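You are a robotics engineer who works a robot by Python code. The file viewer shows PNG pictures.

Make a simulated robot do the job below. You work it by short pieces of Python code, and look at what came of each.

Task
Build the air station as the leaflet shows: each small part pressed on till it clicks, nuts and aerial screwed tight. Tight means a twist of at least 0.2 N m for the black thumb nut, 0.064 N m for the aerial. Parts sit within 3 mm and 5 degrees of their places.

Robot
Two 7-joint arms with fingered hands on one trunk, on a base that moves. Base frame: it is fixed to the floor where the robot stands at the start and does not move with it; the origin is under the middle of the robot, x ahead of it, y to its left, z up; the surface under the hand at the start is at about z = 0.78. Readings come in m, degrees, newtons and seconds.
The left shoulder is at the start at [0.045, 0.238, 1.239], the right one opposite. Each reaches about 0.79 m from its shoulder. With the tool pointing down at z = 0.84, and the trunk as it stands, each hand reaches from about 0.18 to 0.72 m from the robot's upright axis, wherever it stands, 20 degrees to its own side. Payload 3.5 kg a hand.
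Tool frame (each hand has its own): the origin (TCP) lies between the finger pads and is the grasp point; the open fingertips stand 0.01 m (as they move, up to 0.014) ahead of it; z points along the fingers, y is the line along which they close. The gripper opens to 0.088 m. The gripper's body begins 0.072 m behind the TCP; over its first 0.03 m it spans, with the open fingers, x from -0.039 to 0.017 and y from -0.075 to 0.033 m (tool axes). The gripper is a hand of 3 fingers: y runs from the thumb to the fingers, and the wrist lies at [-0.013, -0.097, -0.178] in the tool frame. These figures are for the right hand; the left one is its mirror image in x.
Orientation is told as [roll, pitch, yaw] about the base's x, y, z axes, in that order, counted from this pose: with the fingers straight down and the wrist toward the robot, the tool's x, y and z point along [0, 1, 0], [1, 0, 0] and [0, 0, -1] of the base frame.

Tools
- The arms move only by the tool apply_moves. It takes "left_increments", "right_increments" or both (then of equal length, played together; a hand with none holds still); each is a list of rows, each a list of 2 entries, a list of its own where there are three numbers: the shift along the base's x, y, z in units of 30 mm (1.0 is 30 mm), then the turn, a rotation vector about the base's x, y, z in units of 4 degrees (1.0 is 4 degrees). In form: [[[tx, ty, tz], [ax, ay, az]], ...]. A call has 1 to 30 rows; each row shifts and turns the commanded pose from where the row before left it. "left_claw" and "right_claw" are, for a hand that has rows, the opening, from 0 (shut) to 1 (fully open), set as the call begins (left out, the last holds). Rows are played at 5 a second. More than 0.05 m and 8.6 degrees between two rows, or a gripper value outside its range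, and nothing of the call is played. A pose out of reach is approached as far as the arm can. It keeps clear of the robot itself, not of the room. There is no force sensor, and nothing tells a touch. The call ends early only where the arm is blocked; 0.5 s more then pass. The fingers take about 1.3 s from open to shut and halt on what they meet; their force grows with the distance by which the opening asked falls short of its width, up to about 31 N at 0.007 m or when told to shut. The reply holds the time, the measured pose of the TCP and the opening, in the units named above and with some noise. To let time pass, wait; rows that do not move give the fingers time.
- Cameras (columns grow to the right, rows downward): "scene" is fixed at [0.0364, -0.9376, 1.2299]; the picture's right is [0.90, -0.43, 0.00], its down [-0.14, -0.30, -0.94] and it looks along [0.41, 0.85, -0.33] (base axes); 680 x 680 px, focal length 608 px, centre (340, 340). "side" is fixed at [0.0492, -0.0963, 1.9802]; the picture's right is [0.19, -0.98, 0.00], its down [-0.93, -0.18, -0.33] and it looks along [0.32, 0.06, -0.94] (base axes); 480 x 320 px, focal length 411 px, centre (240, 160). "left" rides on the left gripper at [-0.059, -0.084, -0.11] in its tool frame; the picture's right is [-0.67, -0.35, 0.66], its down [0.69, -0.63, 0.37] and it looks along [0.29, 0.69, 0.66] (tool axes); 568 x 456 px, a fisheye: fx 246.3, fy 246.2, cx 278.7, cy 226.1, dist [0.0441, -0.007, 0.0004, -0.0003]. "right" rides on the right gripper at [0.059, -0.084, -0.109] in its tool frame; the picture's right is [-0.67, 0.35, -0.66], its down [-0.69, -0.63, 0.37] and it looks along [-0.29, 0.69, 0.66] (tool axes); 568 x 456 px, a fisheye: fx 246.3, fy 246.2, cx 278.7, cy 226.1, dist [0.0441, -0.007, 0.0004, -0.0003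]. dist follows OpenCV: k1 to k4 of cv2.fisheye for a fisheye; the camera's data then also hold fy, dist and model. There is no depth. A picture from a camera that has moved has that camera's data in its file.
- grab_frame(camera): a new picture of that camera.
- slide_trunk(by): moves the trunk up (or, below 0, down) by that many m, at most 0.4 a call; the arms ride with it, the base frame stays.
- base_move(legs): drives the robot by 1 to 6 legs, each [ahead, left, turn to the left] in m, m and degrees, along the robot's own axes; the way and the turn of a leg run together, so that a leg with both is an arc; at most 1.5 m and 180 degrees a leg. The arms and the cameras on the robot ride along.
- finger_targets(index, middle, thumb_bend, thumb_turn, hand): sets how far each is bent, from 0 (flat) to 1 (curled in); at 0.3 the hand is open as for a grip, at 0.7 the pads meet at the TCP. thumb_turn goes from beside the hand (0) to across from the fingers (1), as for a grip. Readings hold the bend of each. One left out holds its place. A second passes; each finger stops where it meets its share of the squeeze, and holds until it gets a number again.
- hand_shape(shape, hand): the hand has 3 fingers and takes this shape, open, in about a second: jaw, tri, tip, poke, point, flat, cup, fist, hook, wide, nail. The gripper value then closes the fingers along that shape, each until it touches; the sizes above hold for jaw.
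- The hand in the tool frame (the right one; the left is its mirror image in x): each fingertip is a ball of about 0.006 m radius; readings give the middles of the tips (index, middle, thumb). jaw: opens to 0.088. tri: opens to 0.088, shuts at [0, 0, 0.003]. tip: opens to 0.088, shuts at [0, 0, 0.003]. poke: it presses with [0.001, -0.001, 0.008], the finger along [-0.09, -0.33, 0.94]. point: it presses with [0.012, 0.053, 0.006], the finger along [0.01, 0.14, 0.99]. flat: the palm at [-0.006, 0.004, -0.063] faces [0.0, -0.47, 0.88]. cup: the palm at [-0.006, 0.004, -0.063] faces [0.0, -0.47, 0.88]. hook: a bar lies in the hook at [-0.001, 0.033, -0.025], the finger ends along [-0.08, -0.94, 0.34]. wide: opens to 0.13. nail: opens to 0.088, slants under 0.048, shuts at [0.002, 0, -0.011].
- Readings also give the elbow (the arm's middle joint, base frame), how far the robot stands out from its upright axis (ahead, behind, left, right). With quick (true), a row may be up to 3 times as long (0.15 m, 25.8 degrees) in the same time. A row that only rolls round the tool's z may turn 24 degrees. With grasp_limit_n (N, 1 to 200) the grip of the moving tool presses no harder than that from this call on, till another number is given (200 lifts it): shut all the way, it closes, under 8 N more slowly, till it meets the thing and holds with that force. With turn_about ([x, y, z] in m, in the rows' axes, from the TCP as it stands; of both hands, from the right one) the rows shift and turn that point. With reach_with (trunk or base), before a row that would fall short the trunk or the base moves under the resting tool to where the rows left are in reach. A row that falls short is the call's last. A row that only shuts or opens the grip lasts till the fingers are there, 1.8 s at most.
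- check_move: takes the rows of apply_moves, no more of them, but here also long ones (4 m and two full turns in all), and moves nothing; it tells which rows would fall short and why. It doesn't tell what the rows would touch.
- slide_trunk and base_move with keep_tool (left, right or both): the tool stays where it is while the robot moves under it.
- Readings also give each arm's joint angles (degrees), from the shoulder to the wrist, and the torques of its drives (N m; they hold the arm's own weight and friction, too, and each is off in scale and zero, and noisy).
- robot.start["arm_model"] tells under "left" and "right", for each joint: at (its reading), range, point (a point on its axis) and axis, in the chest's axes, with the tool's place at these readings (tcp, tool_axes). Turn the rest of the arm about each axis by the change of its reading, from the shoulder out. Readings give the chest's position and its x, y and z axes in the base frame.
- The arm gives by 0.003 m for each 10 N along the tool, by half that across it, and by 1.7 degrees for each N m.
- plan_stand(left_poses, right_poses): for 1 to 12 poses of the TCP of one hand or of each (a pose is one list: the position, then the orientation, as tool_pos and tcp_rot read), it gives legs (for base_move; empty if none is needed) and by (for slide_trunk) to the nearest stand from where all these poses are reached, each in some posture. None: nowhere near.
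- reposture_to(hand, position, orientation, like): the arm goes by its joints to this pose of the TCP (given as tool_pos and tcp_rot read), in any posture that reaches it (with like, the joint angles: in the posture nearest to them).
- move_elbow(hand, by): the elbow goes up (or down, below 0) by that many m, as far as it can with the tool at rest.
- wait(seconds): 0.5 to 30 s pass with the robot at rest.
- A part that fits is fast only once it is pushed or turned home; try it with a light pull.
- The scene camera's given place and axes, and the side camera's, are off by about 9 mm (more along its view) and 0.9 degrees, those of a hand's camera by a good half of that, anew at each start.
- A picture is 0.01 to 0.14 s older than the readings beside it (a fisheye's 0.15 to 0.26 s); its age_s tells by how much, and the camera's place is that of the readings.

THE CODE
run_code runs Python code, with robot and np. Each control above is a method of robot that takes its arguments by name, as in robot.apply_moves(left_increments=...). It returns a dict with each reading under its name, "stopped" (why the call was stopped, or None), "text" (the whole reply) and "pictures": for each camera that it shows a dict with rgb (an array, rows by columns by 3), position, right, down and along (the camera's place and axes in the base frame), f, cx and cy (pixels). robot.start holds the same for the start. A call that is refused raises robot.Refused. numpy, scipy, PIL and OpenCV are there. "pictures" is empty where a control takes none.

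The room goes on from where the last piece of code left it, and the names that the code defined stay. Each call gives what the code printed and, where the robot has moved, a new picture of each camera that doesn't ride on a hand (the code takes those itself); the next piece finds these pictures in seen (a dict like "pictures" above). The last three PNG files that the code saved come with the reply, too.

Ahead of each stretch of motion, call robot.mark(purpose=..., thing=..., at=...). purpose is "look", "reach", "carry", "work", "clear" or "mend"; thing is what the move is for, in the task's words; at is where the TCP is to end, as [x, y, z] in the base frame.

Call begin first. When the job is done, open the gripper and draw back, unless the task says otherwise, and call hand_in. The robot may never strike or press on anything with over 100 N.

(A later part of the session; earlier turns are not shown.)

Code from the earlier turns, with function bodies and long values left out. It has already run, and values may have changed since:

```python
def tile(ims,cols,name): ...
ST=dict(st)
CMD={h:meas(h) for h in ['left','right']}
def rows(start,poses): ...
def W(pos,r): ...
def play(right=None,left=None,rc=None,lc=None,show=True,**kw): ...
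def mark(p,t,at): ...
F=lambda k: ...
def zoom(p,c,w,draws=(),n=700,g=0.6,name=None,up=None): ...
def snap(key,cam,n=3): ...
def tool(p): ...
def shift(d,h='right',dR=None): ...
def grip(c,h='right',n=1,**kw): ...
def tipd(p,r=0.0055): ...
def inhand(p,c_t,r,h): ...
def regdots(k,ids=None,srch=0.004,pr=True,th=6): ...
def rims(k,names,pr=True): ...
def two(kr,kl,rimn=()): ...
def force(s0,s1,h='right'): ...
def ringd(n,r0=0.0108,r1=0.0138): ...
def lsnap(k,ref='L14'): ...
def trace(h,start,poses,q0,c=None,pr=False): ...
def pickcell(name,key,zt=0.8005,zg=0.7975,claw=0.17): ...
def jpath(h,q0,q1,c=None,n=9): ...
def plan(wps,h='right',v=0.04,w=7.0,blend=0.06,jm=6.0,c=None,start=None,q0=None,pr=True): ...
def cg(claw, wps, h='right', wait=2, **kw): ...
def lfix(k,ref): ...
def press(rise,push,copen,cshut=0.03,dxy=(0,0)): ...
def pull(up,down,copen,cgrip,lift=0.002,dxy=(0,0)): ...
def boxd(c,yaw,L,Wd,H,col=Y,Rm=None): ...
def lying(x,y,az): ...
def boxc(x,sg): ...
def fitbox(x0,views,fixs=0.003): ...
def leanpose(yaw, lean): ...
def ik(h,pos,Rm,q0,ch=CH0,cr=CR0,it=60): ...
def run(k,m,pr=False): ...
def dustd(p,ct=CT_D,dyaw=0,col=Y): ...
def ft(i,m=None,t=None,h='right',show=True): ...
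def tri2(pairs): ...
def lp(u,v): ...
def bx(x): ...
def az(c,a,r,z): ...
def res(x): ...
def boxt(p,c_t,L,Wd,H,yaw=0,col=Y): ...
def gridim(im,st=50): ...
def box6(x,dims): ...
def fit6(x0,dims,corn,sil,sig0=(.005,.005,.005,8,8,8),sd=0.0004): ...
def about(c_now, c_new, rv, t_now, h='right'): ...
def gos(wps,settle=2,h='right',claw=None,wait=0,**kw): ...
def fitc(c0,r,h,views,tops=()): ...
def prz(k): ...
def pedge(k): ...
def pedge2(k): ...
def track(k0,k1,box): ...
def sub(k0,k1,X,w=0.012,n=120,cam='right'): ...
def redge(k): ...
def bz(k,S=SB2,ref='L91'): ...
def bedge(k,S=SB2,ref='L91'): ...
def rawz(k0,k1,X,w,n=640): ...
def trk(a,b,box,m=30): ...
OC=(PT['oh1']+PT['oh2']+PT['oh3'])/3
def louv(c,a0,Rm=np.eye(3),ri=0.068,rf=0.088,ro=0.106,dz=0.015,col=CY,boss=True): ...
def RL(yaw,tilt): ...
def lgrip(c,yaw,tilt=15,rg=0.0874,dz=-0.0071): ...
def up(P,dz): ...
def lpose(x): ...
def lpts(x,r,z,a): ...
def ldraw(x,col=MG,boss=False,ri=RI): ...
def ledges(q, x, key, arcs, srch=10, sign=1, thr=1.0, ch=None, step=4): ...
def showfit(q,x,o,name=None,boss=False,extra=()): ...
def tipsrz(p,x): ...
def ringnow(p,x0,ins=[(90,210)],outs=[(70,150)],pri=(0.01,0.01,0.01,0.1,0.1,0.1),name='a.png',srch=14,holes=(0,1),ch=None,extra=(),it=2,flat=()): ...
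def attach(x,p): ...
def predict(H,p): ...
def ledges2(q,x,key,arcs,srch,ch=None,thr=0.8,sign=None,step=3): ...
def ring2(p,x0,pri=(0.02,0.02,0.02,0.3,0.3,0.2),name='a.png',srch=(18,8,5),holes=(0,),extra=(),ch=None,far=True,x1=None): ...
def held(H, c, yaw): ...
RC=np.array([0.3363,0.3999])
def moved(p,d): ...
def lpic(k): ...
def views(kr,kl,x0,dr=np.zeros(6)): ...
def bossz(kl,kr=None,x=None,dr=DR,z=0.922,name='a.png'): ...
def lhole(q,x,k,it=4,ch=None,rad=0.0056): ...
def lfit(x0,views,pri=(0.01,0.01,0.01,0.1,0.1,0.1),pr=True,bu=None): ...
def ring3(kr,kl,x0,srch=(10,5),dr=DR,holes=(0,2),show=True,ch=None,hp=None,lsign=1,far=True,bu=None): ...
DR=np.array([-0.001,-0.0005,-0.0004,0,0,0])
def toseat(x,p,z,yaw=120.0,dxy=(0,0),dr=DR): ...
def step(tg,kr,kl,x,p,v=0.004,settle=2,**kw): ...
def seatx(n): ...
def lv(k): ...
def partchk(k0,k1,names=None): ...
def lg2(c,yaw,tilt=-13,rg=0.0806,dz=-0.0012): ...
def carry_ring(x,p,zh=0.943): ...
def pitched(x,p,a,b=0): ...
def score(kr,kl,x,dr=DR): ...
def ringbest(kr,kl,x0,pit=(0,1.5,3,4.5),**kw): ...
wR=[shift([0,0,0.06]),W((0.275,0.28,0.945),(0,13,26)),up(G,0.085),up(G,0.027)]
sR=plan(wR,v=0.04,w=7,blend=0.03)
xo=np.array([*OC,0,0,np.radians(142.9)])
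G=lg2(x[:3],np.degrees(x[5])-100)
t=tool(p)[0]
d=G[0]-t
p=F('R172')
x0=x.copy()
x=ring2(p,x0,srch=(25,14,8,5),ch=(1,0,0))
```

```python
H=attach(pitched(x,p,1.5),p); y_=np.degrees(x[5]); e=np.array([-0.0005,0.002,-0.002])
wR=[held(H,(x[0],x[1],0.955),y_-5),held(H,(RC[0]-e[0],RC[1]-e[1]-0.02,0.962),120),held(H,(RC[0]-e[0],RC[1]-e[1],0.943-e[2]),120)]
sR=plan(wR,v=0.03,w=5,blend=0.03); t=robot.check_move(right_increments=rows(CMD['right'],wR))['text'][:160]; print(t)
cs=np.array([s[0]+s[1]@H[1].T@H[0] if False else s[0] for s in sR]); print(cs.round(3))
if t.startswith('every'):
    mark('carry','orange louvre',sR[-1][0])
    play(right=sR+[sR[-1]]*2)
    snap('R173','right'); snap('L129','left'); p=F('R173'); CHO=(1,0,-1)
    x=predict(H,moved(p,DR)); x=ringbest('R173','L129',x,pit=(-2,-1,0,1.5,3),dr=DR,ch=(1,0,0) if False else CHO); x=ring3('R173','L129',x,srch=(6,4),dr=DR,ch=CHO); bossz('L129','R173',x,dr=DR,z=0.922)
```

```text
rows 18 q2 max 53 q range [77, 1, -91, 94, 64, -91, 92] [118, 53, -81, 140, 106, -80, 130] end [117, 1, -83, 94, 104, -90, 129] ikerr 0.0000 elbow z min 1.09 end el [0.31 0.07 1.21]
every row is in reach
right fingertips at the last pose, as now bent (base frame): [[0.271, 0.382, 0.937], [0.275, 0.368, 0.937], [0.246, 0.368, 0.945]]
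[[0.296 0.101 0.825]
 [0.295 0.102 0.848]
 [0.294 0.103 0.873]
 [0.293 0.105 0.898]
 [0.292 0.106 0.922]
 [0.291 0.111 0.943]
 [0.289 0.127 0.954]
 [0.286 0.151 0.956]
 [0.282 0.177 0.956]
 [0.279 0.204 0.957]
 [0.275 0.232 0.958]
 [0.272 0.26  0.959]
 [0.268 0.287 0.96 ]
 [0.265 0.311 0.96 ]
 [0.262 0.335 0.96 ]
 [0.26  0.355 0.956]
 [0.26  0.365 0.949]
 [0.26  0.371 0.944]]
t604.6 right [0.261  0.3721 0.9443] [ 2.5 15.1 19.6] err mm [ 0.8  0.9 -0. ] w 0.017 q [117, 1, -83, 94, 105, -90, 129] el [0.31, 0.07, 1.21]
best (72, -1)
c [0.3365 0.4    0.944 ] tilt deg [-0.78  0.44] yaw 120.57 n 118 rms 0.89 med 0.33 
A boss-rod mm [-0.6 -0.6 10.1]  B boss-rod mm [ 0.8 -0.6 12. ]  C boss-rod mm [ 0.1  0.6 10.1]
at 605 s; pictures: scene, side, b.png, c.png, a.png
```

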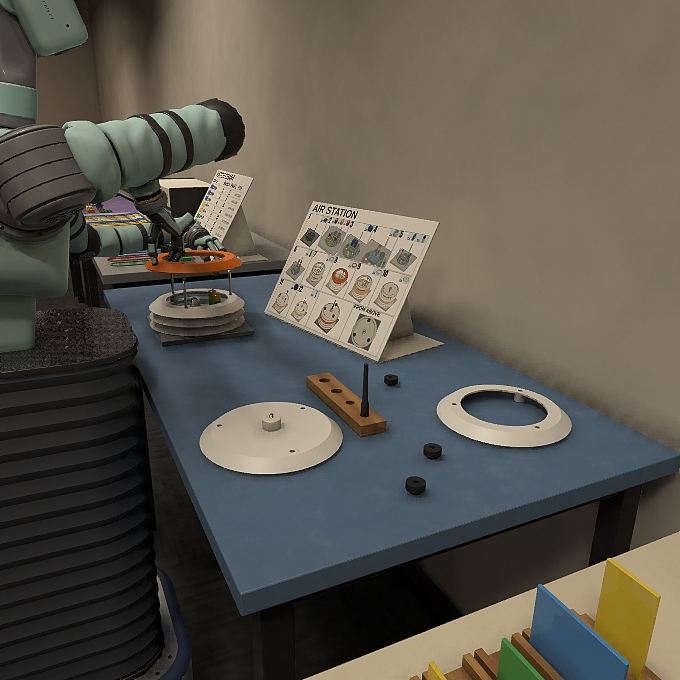

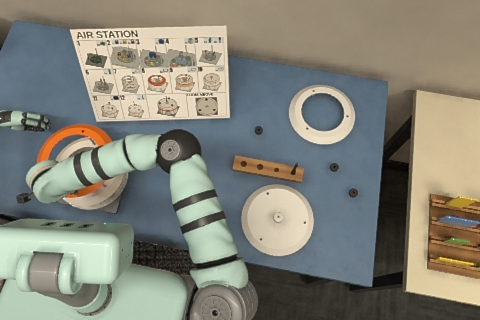

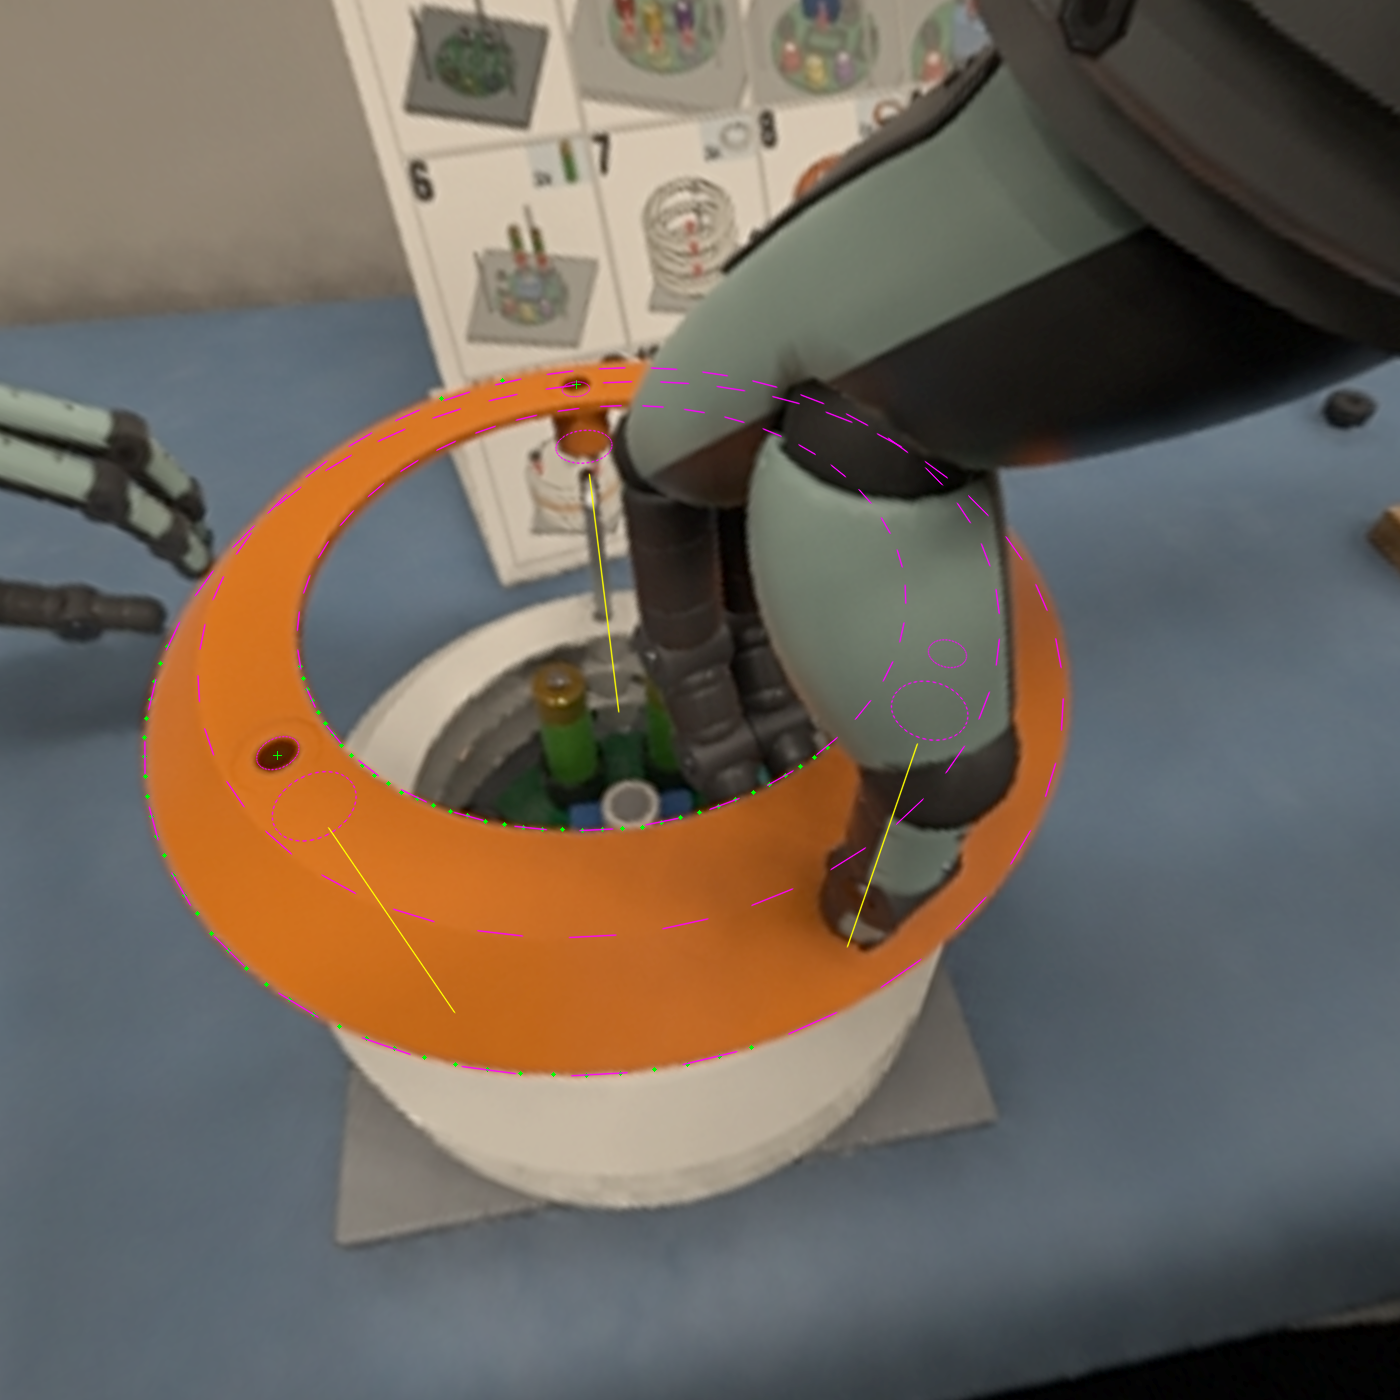

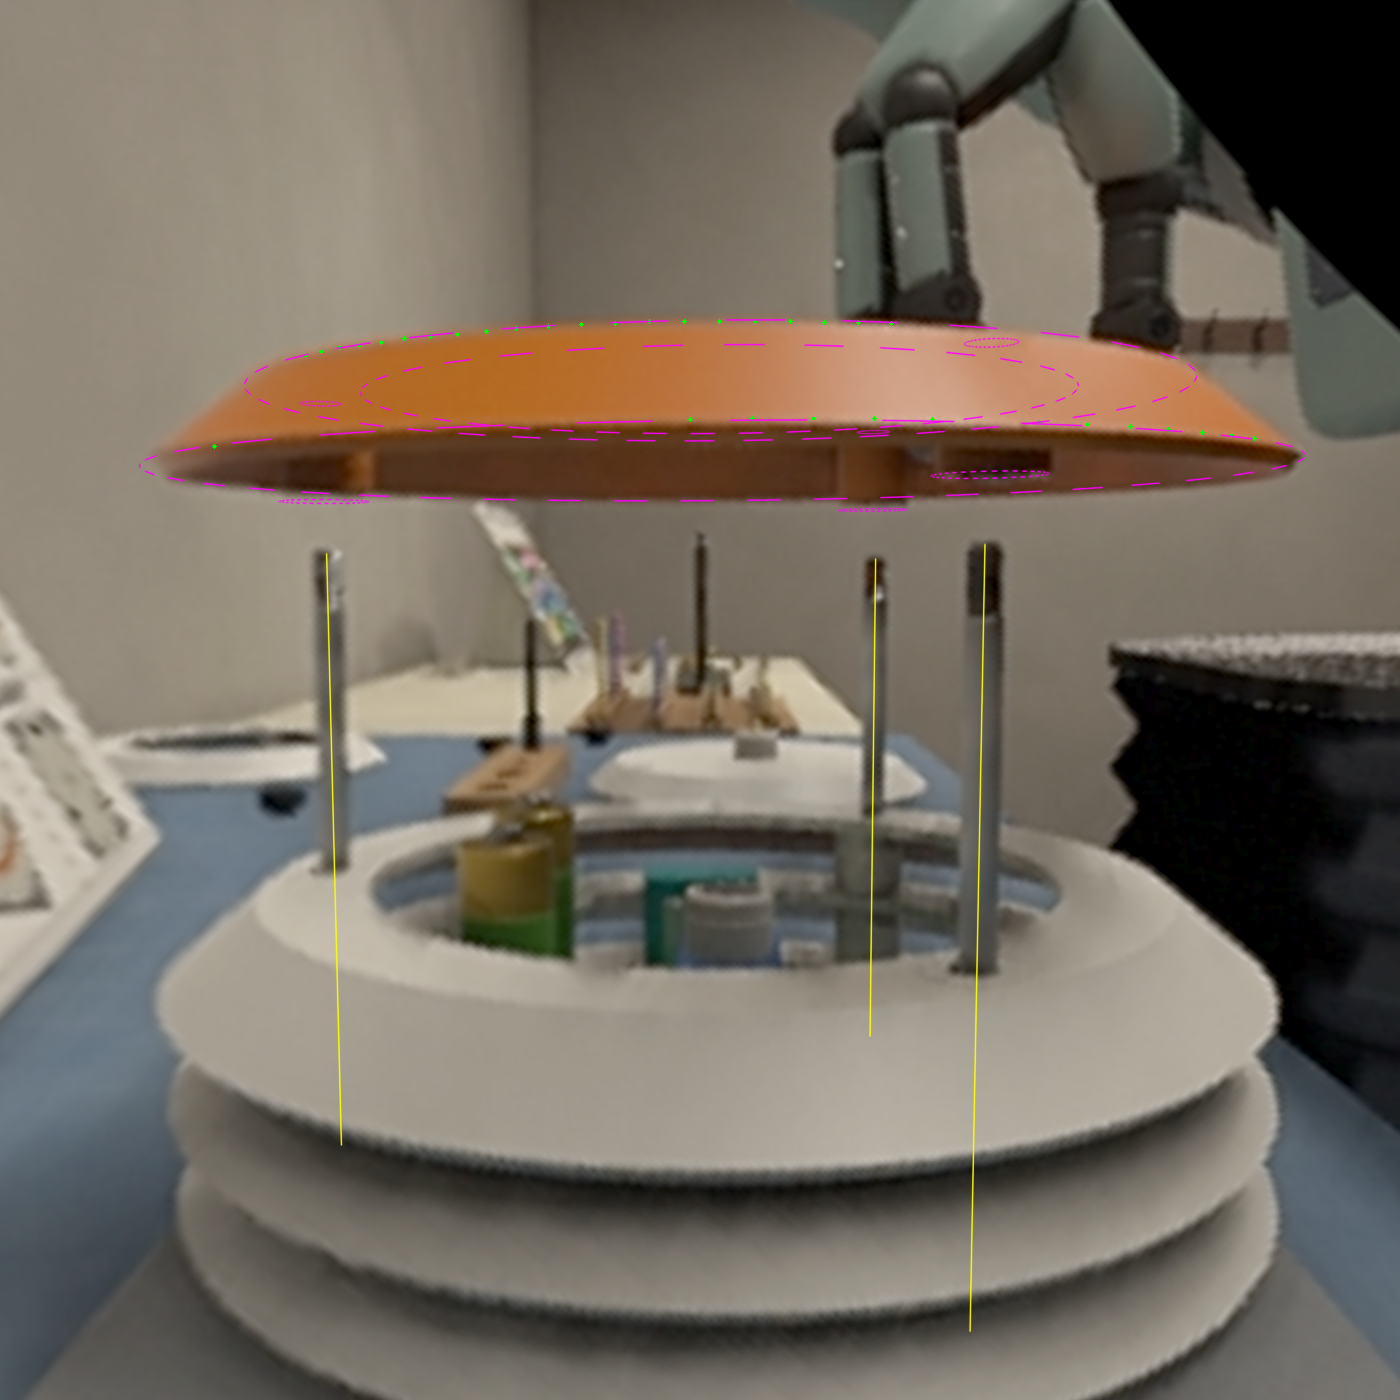

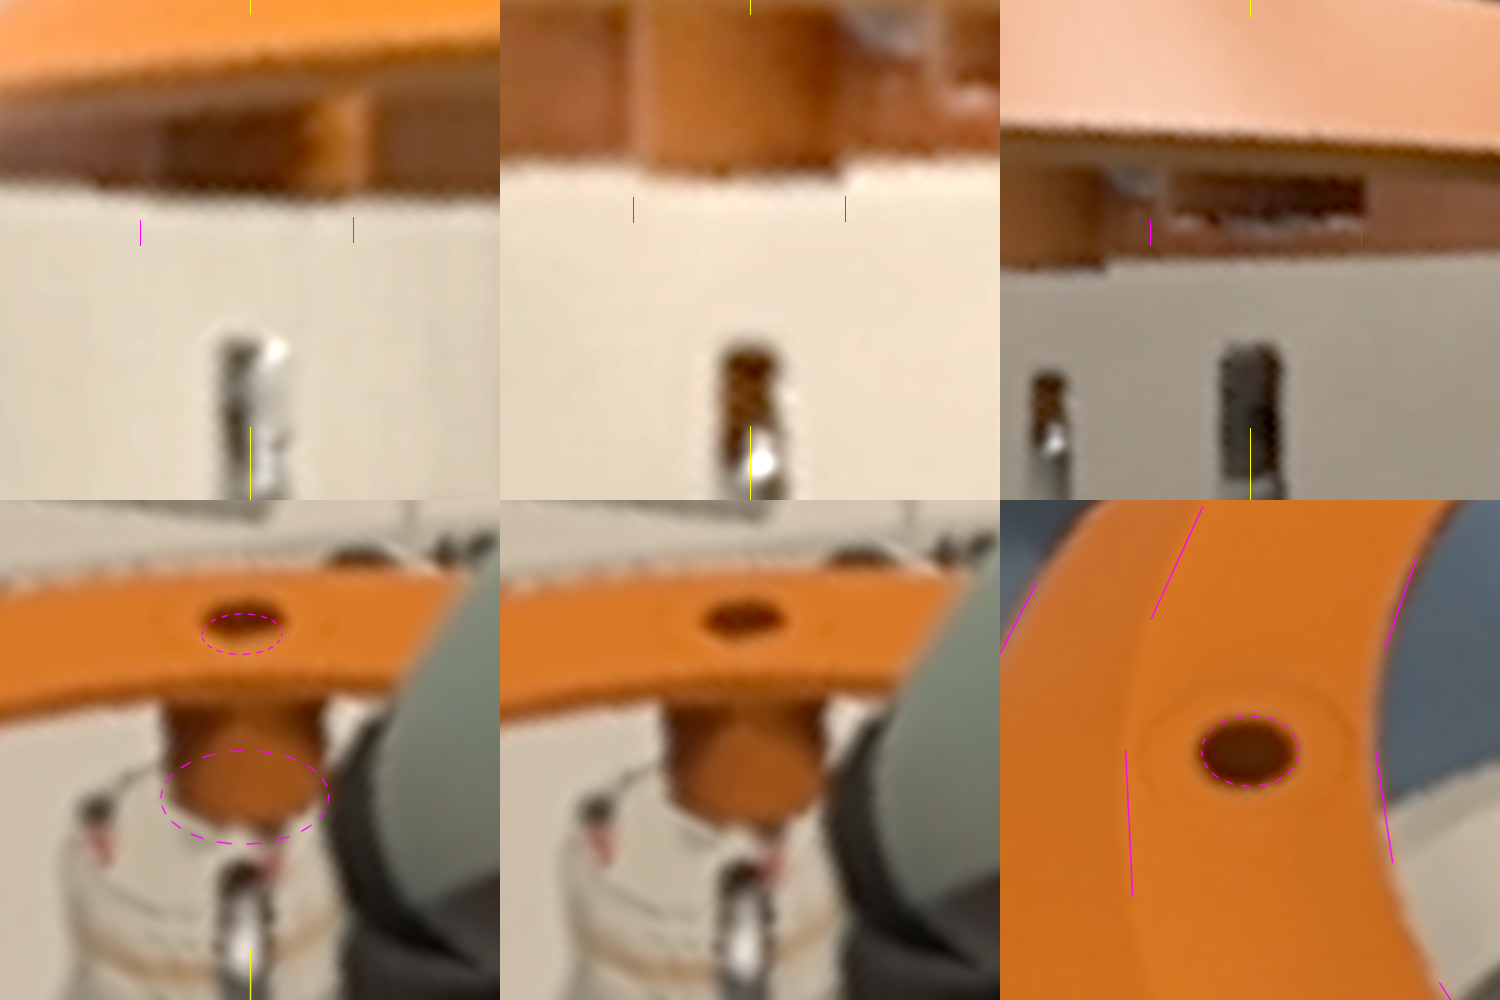

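```python
CHO=(1,0,0)
x=ring3('R173','L129',pitched(x,p,0.8),srch=(12,8,5),dr=DR,ch=CHO,show=False)
x,p=step(toseat(x,p,0.9355),'R174','L130',x,p,ch=CHO); bossz('L130','R174',x,dr=DR,z=0.917)
```

```text
c [0.3366 0.4002 0.9445] tilt deg [-1.22  0.01] yaw 120.45 n 134 rms 0.70 med 0.45 
A boss-rod mm [-0.3 -0.5  9.8]  B boss-rod mm [ 0.8 -0.4 12.6]  C boss-rod mm [ 0.3  0.5 11.1]  
t605.7 right [0.2591 0.3733 0.9333] [ 3.6 14.5 19.4] err mm [-0.5  1.8 -1.4] w 0.017 q [116, 0, -84, 95, 102, -89, 131] el [0.31, 0.07, 1.21]
force [ 0.3 -0.3  0.1]
c [0.3354 0.3994 0.9345] tilt deg [ 0.3  -0.57] yaw 120.05 n 133 rms 0.71 med 0.36 
A boss-rod mm [-0.8 -0.4  1.1]  B boss-rod mm [-0.6 -0.4  0.4]  C boss-rod mm [-0.7 -0.3  2. ]
at 606 s; pictures: scene, side, a.png
```

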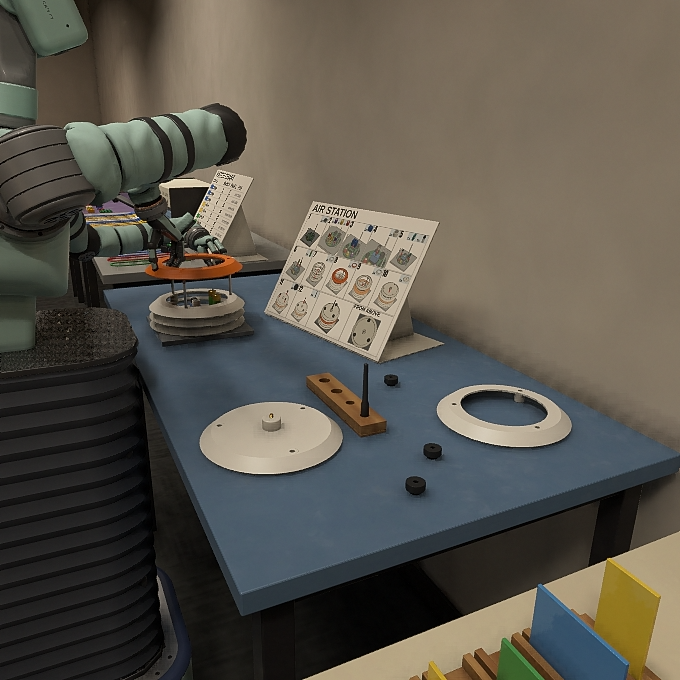

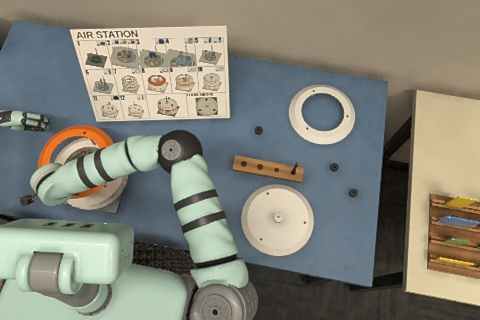

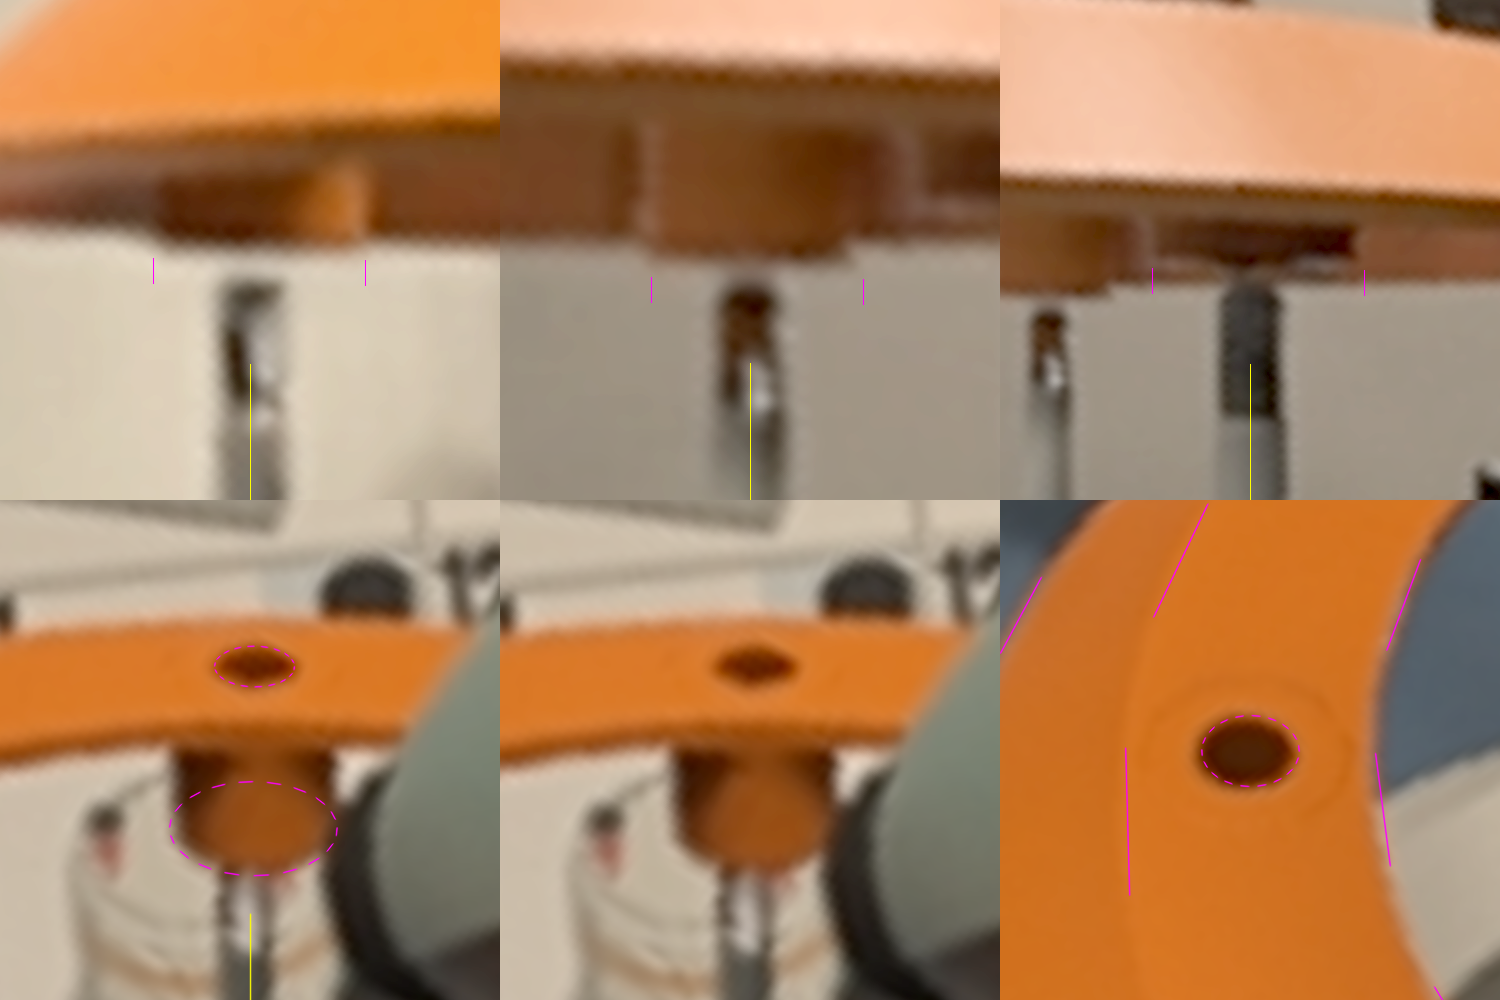

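```python
s0=dict(ST); H=attach(x,moved(p,DR))
gos([shift([0.0004,0.0005,-0.0008]),shift([0.0004,0.0005,-0.0105])],settle=1,v=0.003,w=0.5,ease=False,blend=0.0005); print(force(s0,ST).round(1))
snap('R175','right'); snap('L131','left'); p=F('R175'); x=ring3('R175','L131',predict(H,moved(p,DR)),dr=DR,show=False,ch=CHO); bossz('L131','R175',x,dr=DR,z=0.912)
```

```text
t606.8 right [0.2599 0.3738 0.924 ] [ 3.6 14.5 19.4] err mm [-0.1  1.8 -0.2] w 0.017 q [115, 0, -85, 95, 100, -88, 131] el [0.31, 0.07, 1.2]
[ 0.4  2.3 -1.8]
c [0.336  0.3998 0.926 ] tilt deg [ 0.37 -0.6 ] yaw 120.03 n 140 rms 0.65 med 0.32 
A boss-rod mm [-0.2 -0.  -7.3]  B boss-rod mm [-0.1 -0.  -8.2]  C boss-rod mm [-0.1  0.  -6.5]
at 607 s; pictures: scene, side, a.png
```

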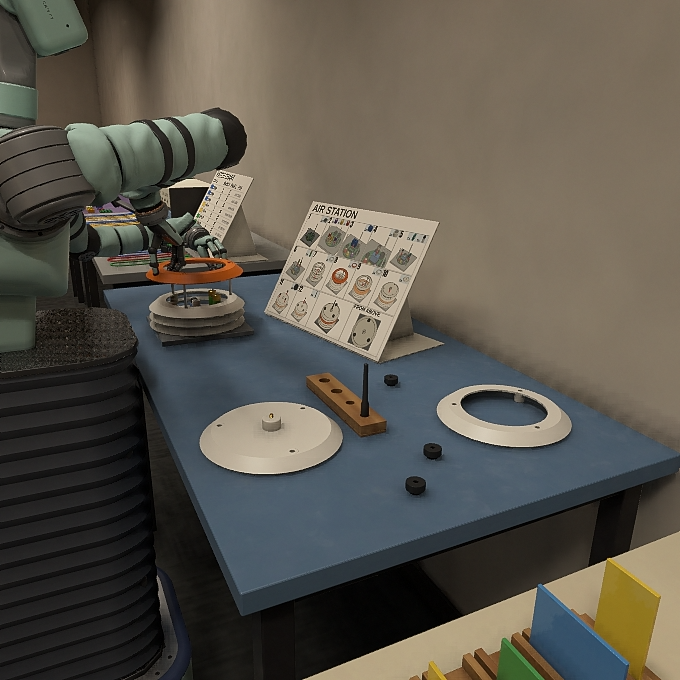

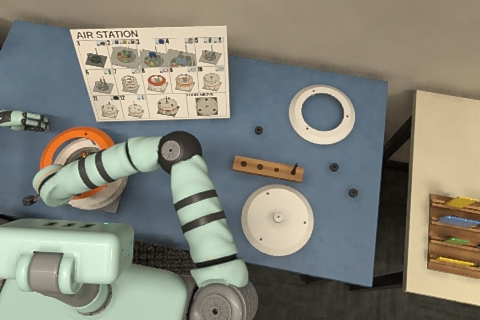

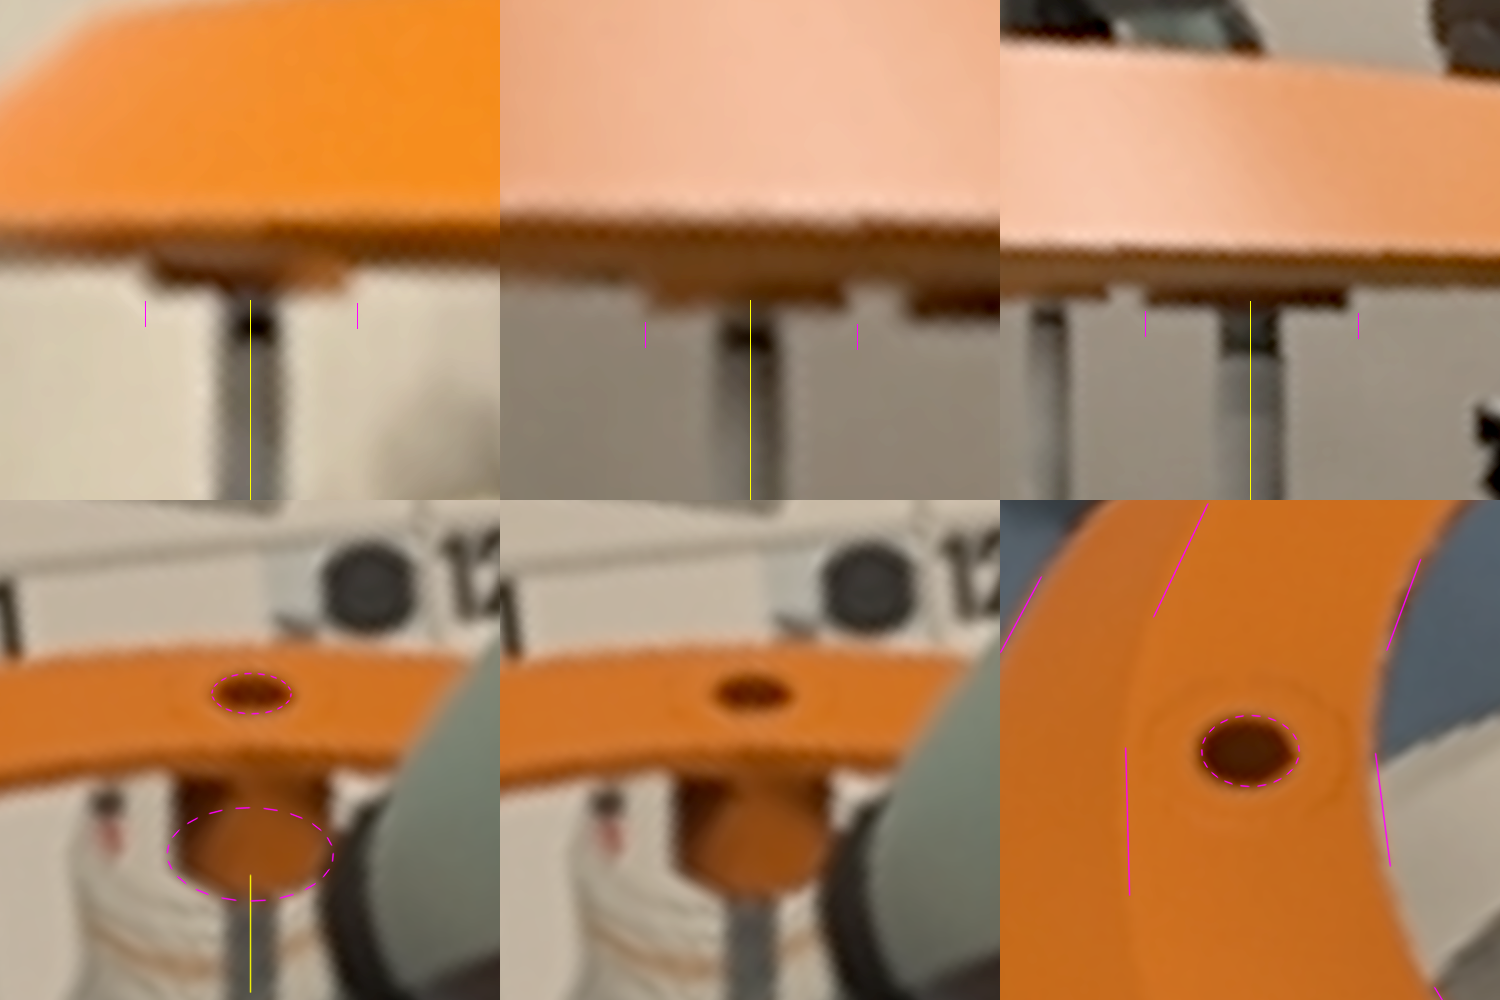

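```python
tg=toseat(x,p,0.8690,dxy=(0,0.0003)); mark('carry','orange louvre',tg[0])
x,p=step(tg,'R176','L132',x,p,v=0.008,settle=1,ch=CHO)
tile([zoom(moved(p,DR),0.5*x[:3]+0.5*tool(p)[0],0.28,ldraw(x),n=750,g=0.8)['im'],zoom(lpic('L132'),np.array([*RC,0.86]),0.26,ldraw(seatx(4)),n=750,g=0.8)['im']],2,'a.png')
```

```text
t608.7 right [0.2612 0.3736 0.8679] [ 3.5 14.9 19. ] err mm [ 0.9  1.1 -0.3] w 0.0169 q [110, -4, -90, 91, 94, -84, 131] el [0.31, 0.08, 1.16]
force [ 0.1 -0.2  0.7]
c [0.3367 0.3995 0.8698] tilt deg [ 0.15 -0.2 ] yaw 119.73 n 108 rms 0.93 med 0.64 
A boss-rod mm [  0.8  -0.2 -63.5]  B boss-rod mm [  0.2  -0.2 -63.8]  C boss-rod mm [  0.5  -0.7 -63.2]
at 609 s; pictures: scene, side, a.png
```

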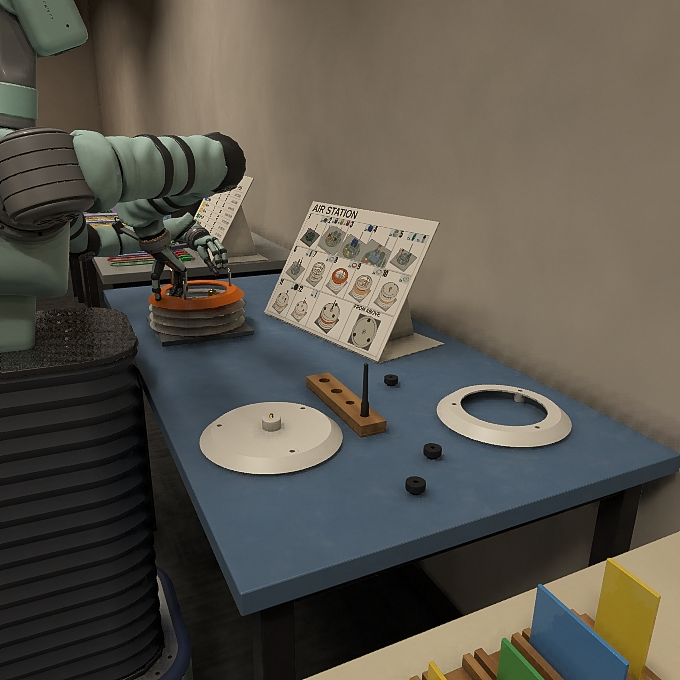

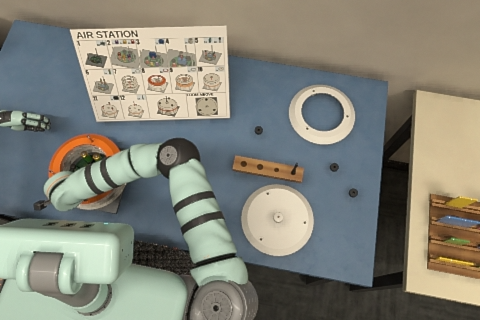

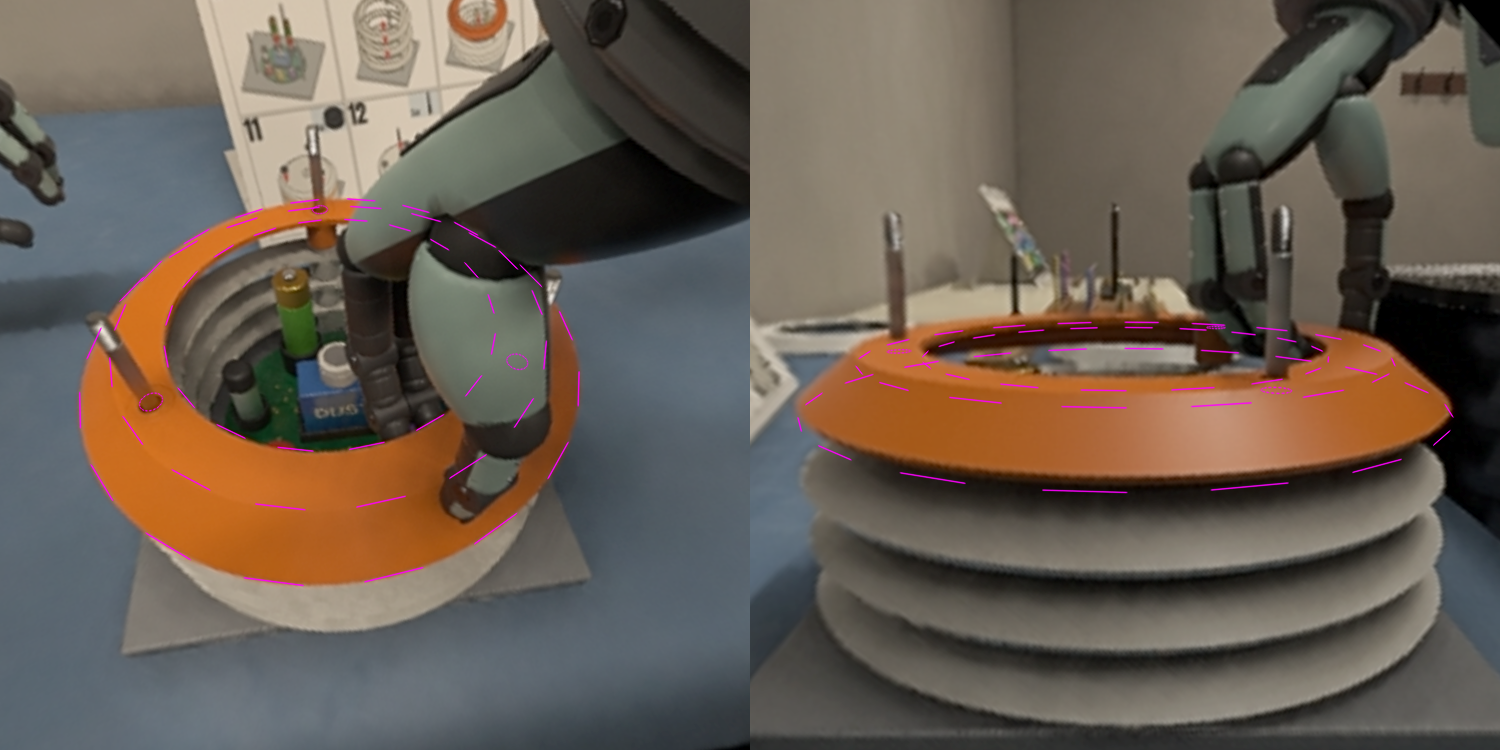

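```python
play(right=[shift([0,0,-0.002])],show=False)
mark('clear','orange louvre',CMD['right'][0]+[0,0,0.07])
play(right=[shift([0,0,0.0]),shift([0,0,0.001]),shift([0,0,0.003])],rc=0.42,grasp_limit_n=200,show=False)
gos([shift([0.001,0,0.028])],settle=1,v=0.009,ease=False)
snap('R177','right'); snap('L133','left'); p=F('R177'); x=ring3('R177','L133',seatx(4),dr=DR,show=False,ch=CHO)
zoom(lpic('L133'),np.array([*RC,0.86]),0.26,ldraw(seatx(4)),n=1000,g=0.8,name='b.png');
xs=np.array([0.672,-0.2500,0.7995,0,0,np.radians(29)])
G=lg2(xs[:3],29-100); err=np.array([-0.0005,0.0018,-0.002]); Gc=(G[0]-err,G[1])
wR=[shift([0,0,0.045]),W((0.36,0.24,0.955),(0,8,15)),W((0.50,-0.02,0.94),(0,8,-25)),up(Gc,0.08),up(Gc,0.026)]
sR=plan(wR,v=0.045,w=7,blend=0.035); t=robot.check_move(right_increments=rows(CMD['right'],wR+[Gc]))['text'][:160]; print(t); print(np.array([s[0] for s in sR[:8]]).round(3))
```

```text
t612.6 right [0.2603 0.3731 0.8958] [ 3.5 14.9 19. ] err mm [-1.   0.6 -1.4] w 0.0368 q [113, -2, -88, 93, 97, -86, 131] el [0.31, 0.08, 1.18]
c [0.3379 0.4008 0.8688] tilt deg [ 0.46 -0.08] yaw 119.19 n 128 rms 1.49 med 0.62 
A boss-rod mm [  2.6   1.6 -64.1]  B boss-rod mm [  0.7   1.6 -65.1]  C boss-rod mm [  1.6  -0.1 -64.4]  
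rows 30 q2 max 61 q range [86, -2, -98, 31, 94, -90, 113] [116, 61, -84, 118, 110, -82, 131] end [86, 36, -96, 31, 108, -82, 113] ikerr 0.0001 elbow z min 1.10 end el [ 0.34 -0.15  1.1 ]
every row is in reach
right fingertips at the last pose, as now bent (base frame): [[0.658, -0.194, 0.791], [0.645, -0.198, 0.79], [0.638, -0.15, 0.802]]
[[0.261 0.373 0.916]
 [0.267 0.365 0.937]
 [0.285 0.34  0.945]
 [0.307 0.312 0.948]
 [0.329 0.282 0.951]
 [0.351 0.251 0.953]
 [0.371 0.218 0.954]
 [0.391 0.182 0.952]]
at 613 s; pictures: scene, side, b.png
```

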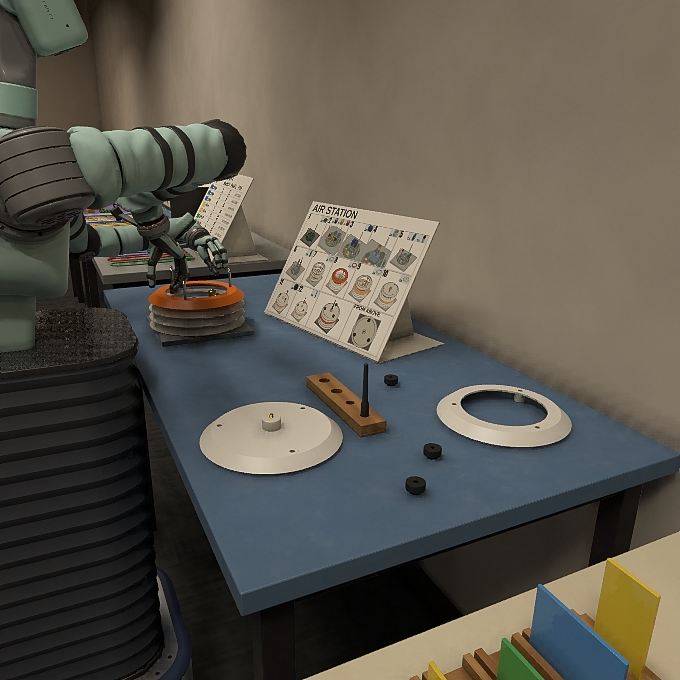

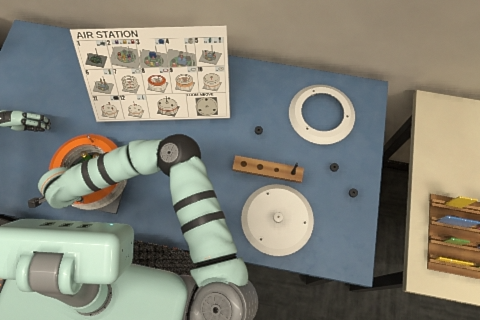

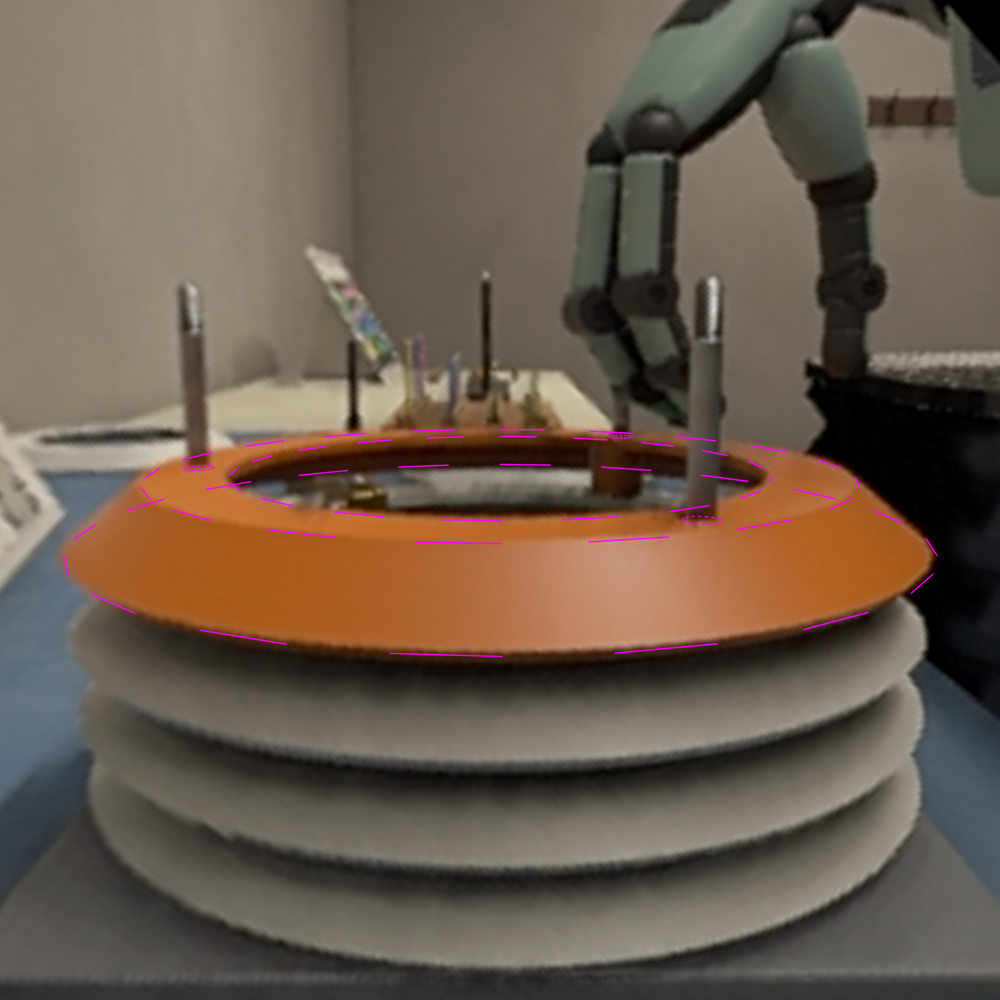

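```python
mark('reach','white louvre',G[0])
play(right=sR+[sR[-1]]*2); snap('R178','right'); p=F('R178'); x=ring2(p,xs,name='b.png')
G=lg2(x[:3],np.degrees(x[5])-100); t=tool(p)[0]; d=G[0]-t; tz=tipsrz(p,x); d[2]=-((tz[0][1]+tz[1][1])/2+9.6)/1000; print(d)
if np.abs(d[:2]).max()<0.006 and -0.031<d[2]<-0.02:
    gos([shift(d)],settle=2,v=0.009,ease=False); snap('R179','right'); p=F('R179'); x=ring2(p,x)
```

```text
t620.3 right [ 0.6458 -0.1738  0.8248] [ -0.2  12.7 -71.2] err mm [-1.4  1.5 -1.5] w 0.0368 q [86, 36, -94, 32, 106, -84, 115] el [0.34, -0.15, 1.1]
c [ 0.6714 -0.2489  0.7982] tilt deg [-0.35 -0.15] yaw 28.97 n 92 rms 0.32 med 0.19 
tips r,z,az [[56.2, 19.5, 74.6], [57.4, 18.5, 88.2], [103.4, 31.0, 79.7]]
[-0.0002  0.0018 -0.0286]
t621.6 right [ 0.6458 -0.172   0.7965] [ -0.2  12.7 -71.2] err mm [-1.2  1.5 -1.2] w 0.0368 q [83, 31, -94, 24, 106, -80, 111] el [0.34, -0.13, 1.08]
c [ 0.6716 -0.2486  0.7994] tilt deg [-0.25 -0.24] yaw 28.99 n 92 rms 0.30 med 0.15 
tips r,z,az [[57.5, -10.5, 74.8], [58.8, -11.6, 88.1], [104.8, 0.9, 79.8]]
at 622 s; pictures: scene, side, b.png, a.png
```

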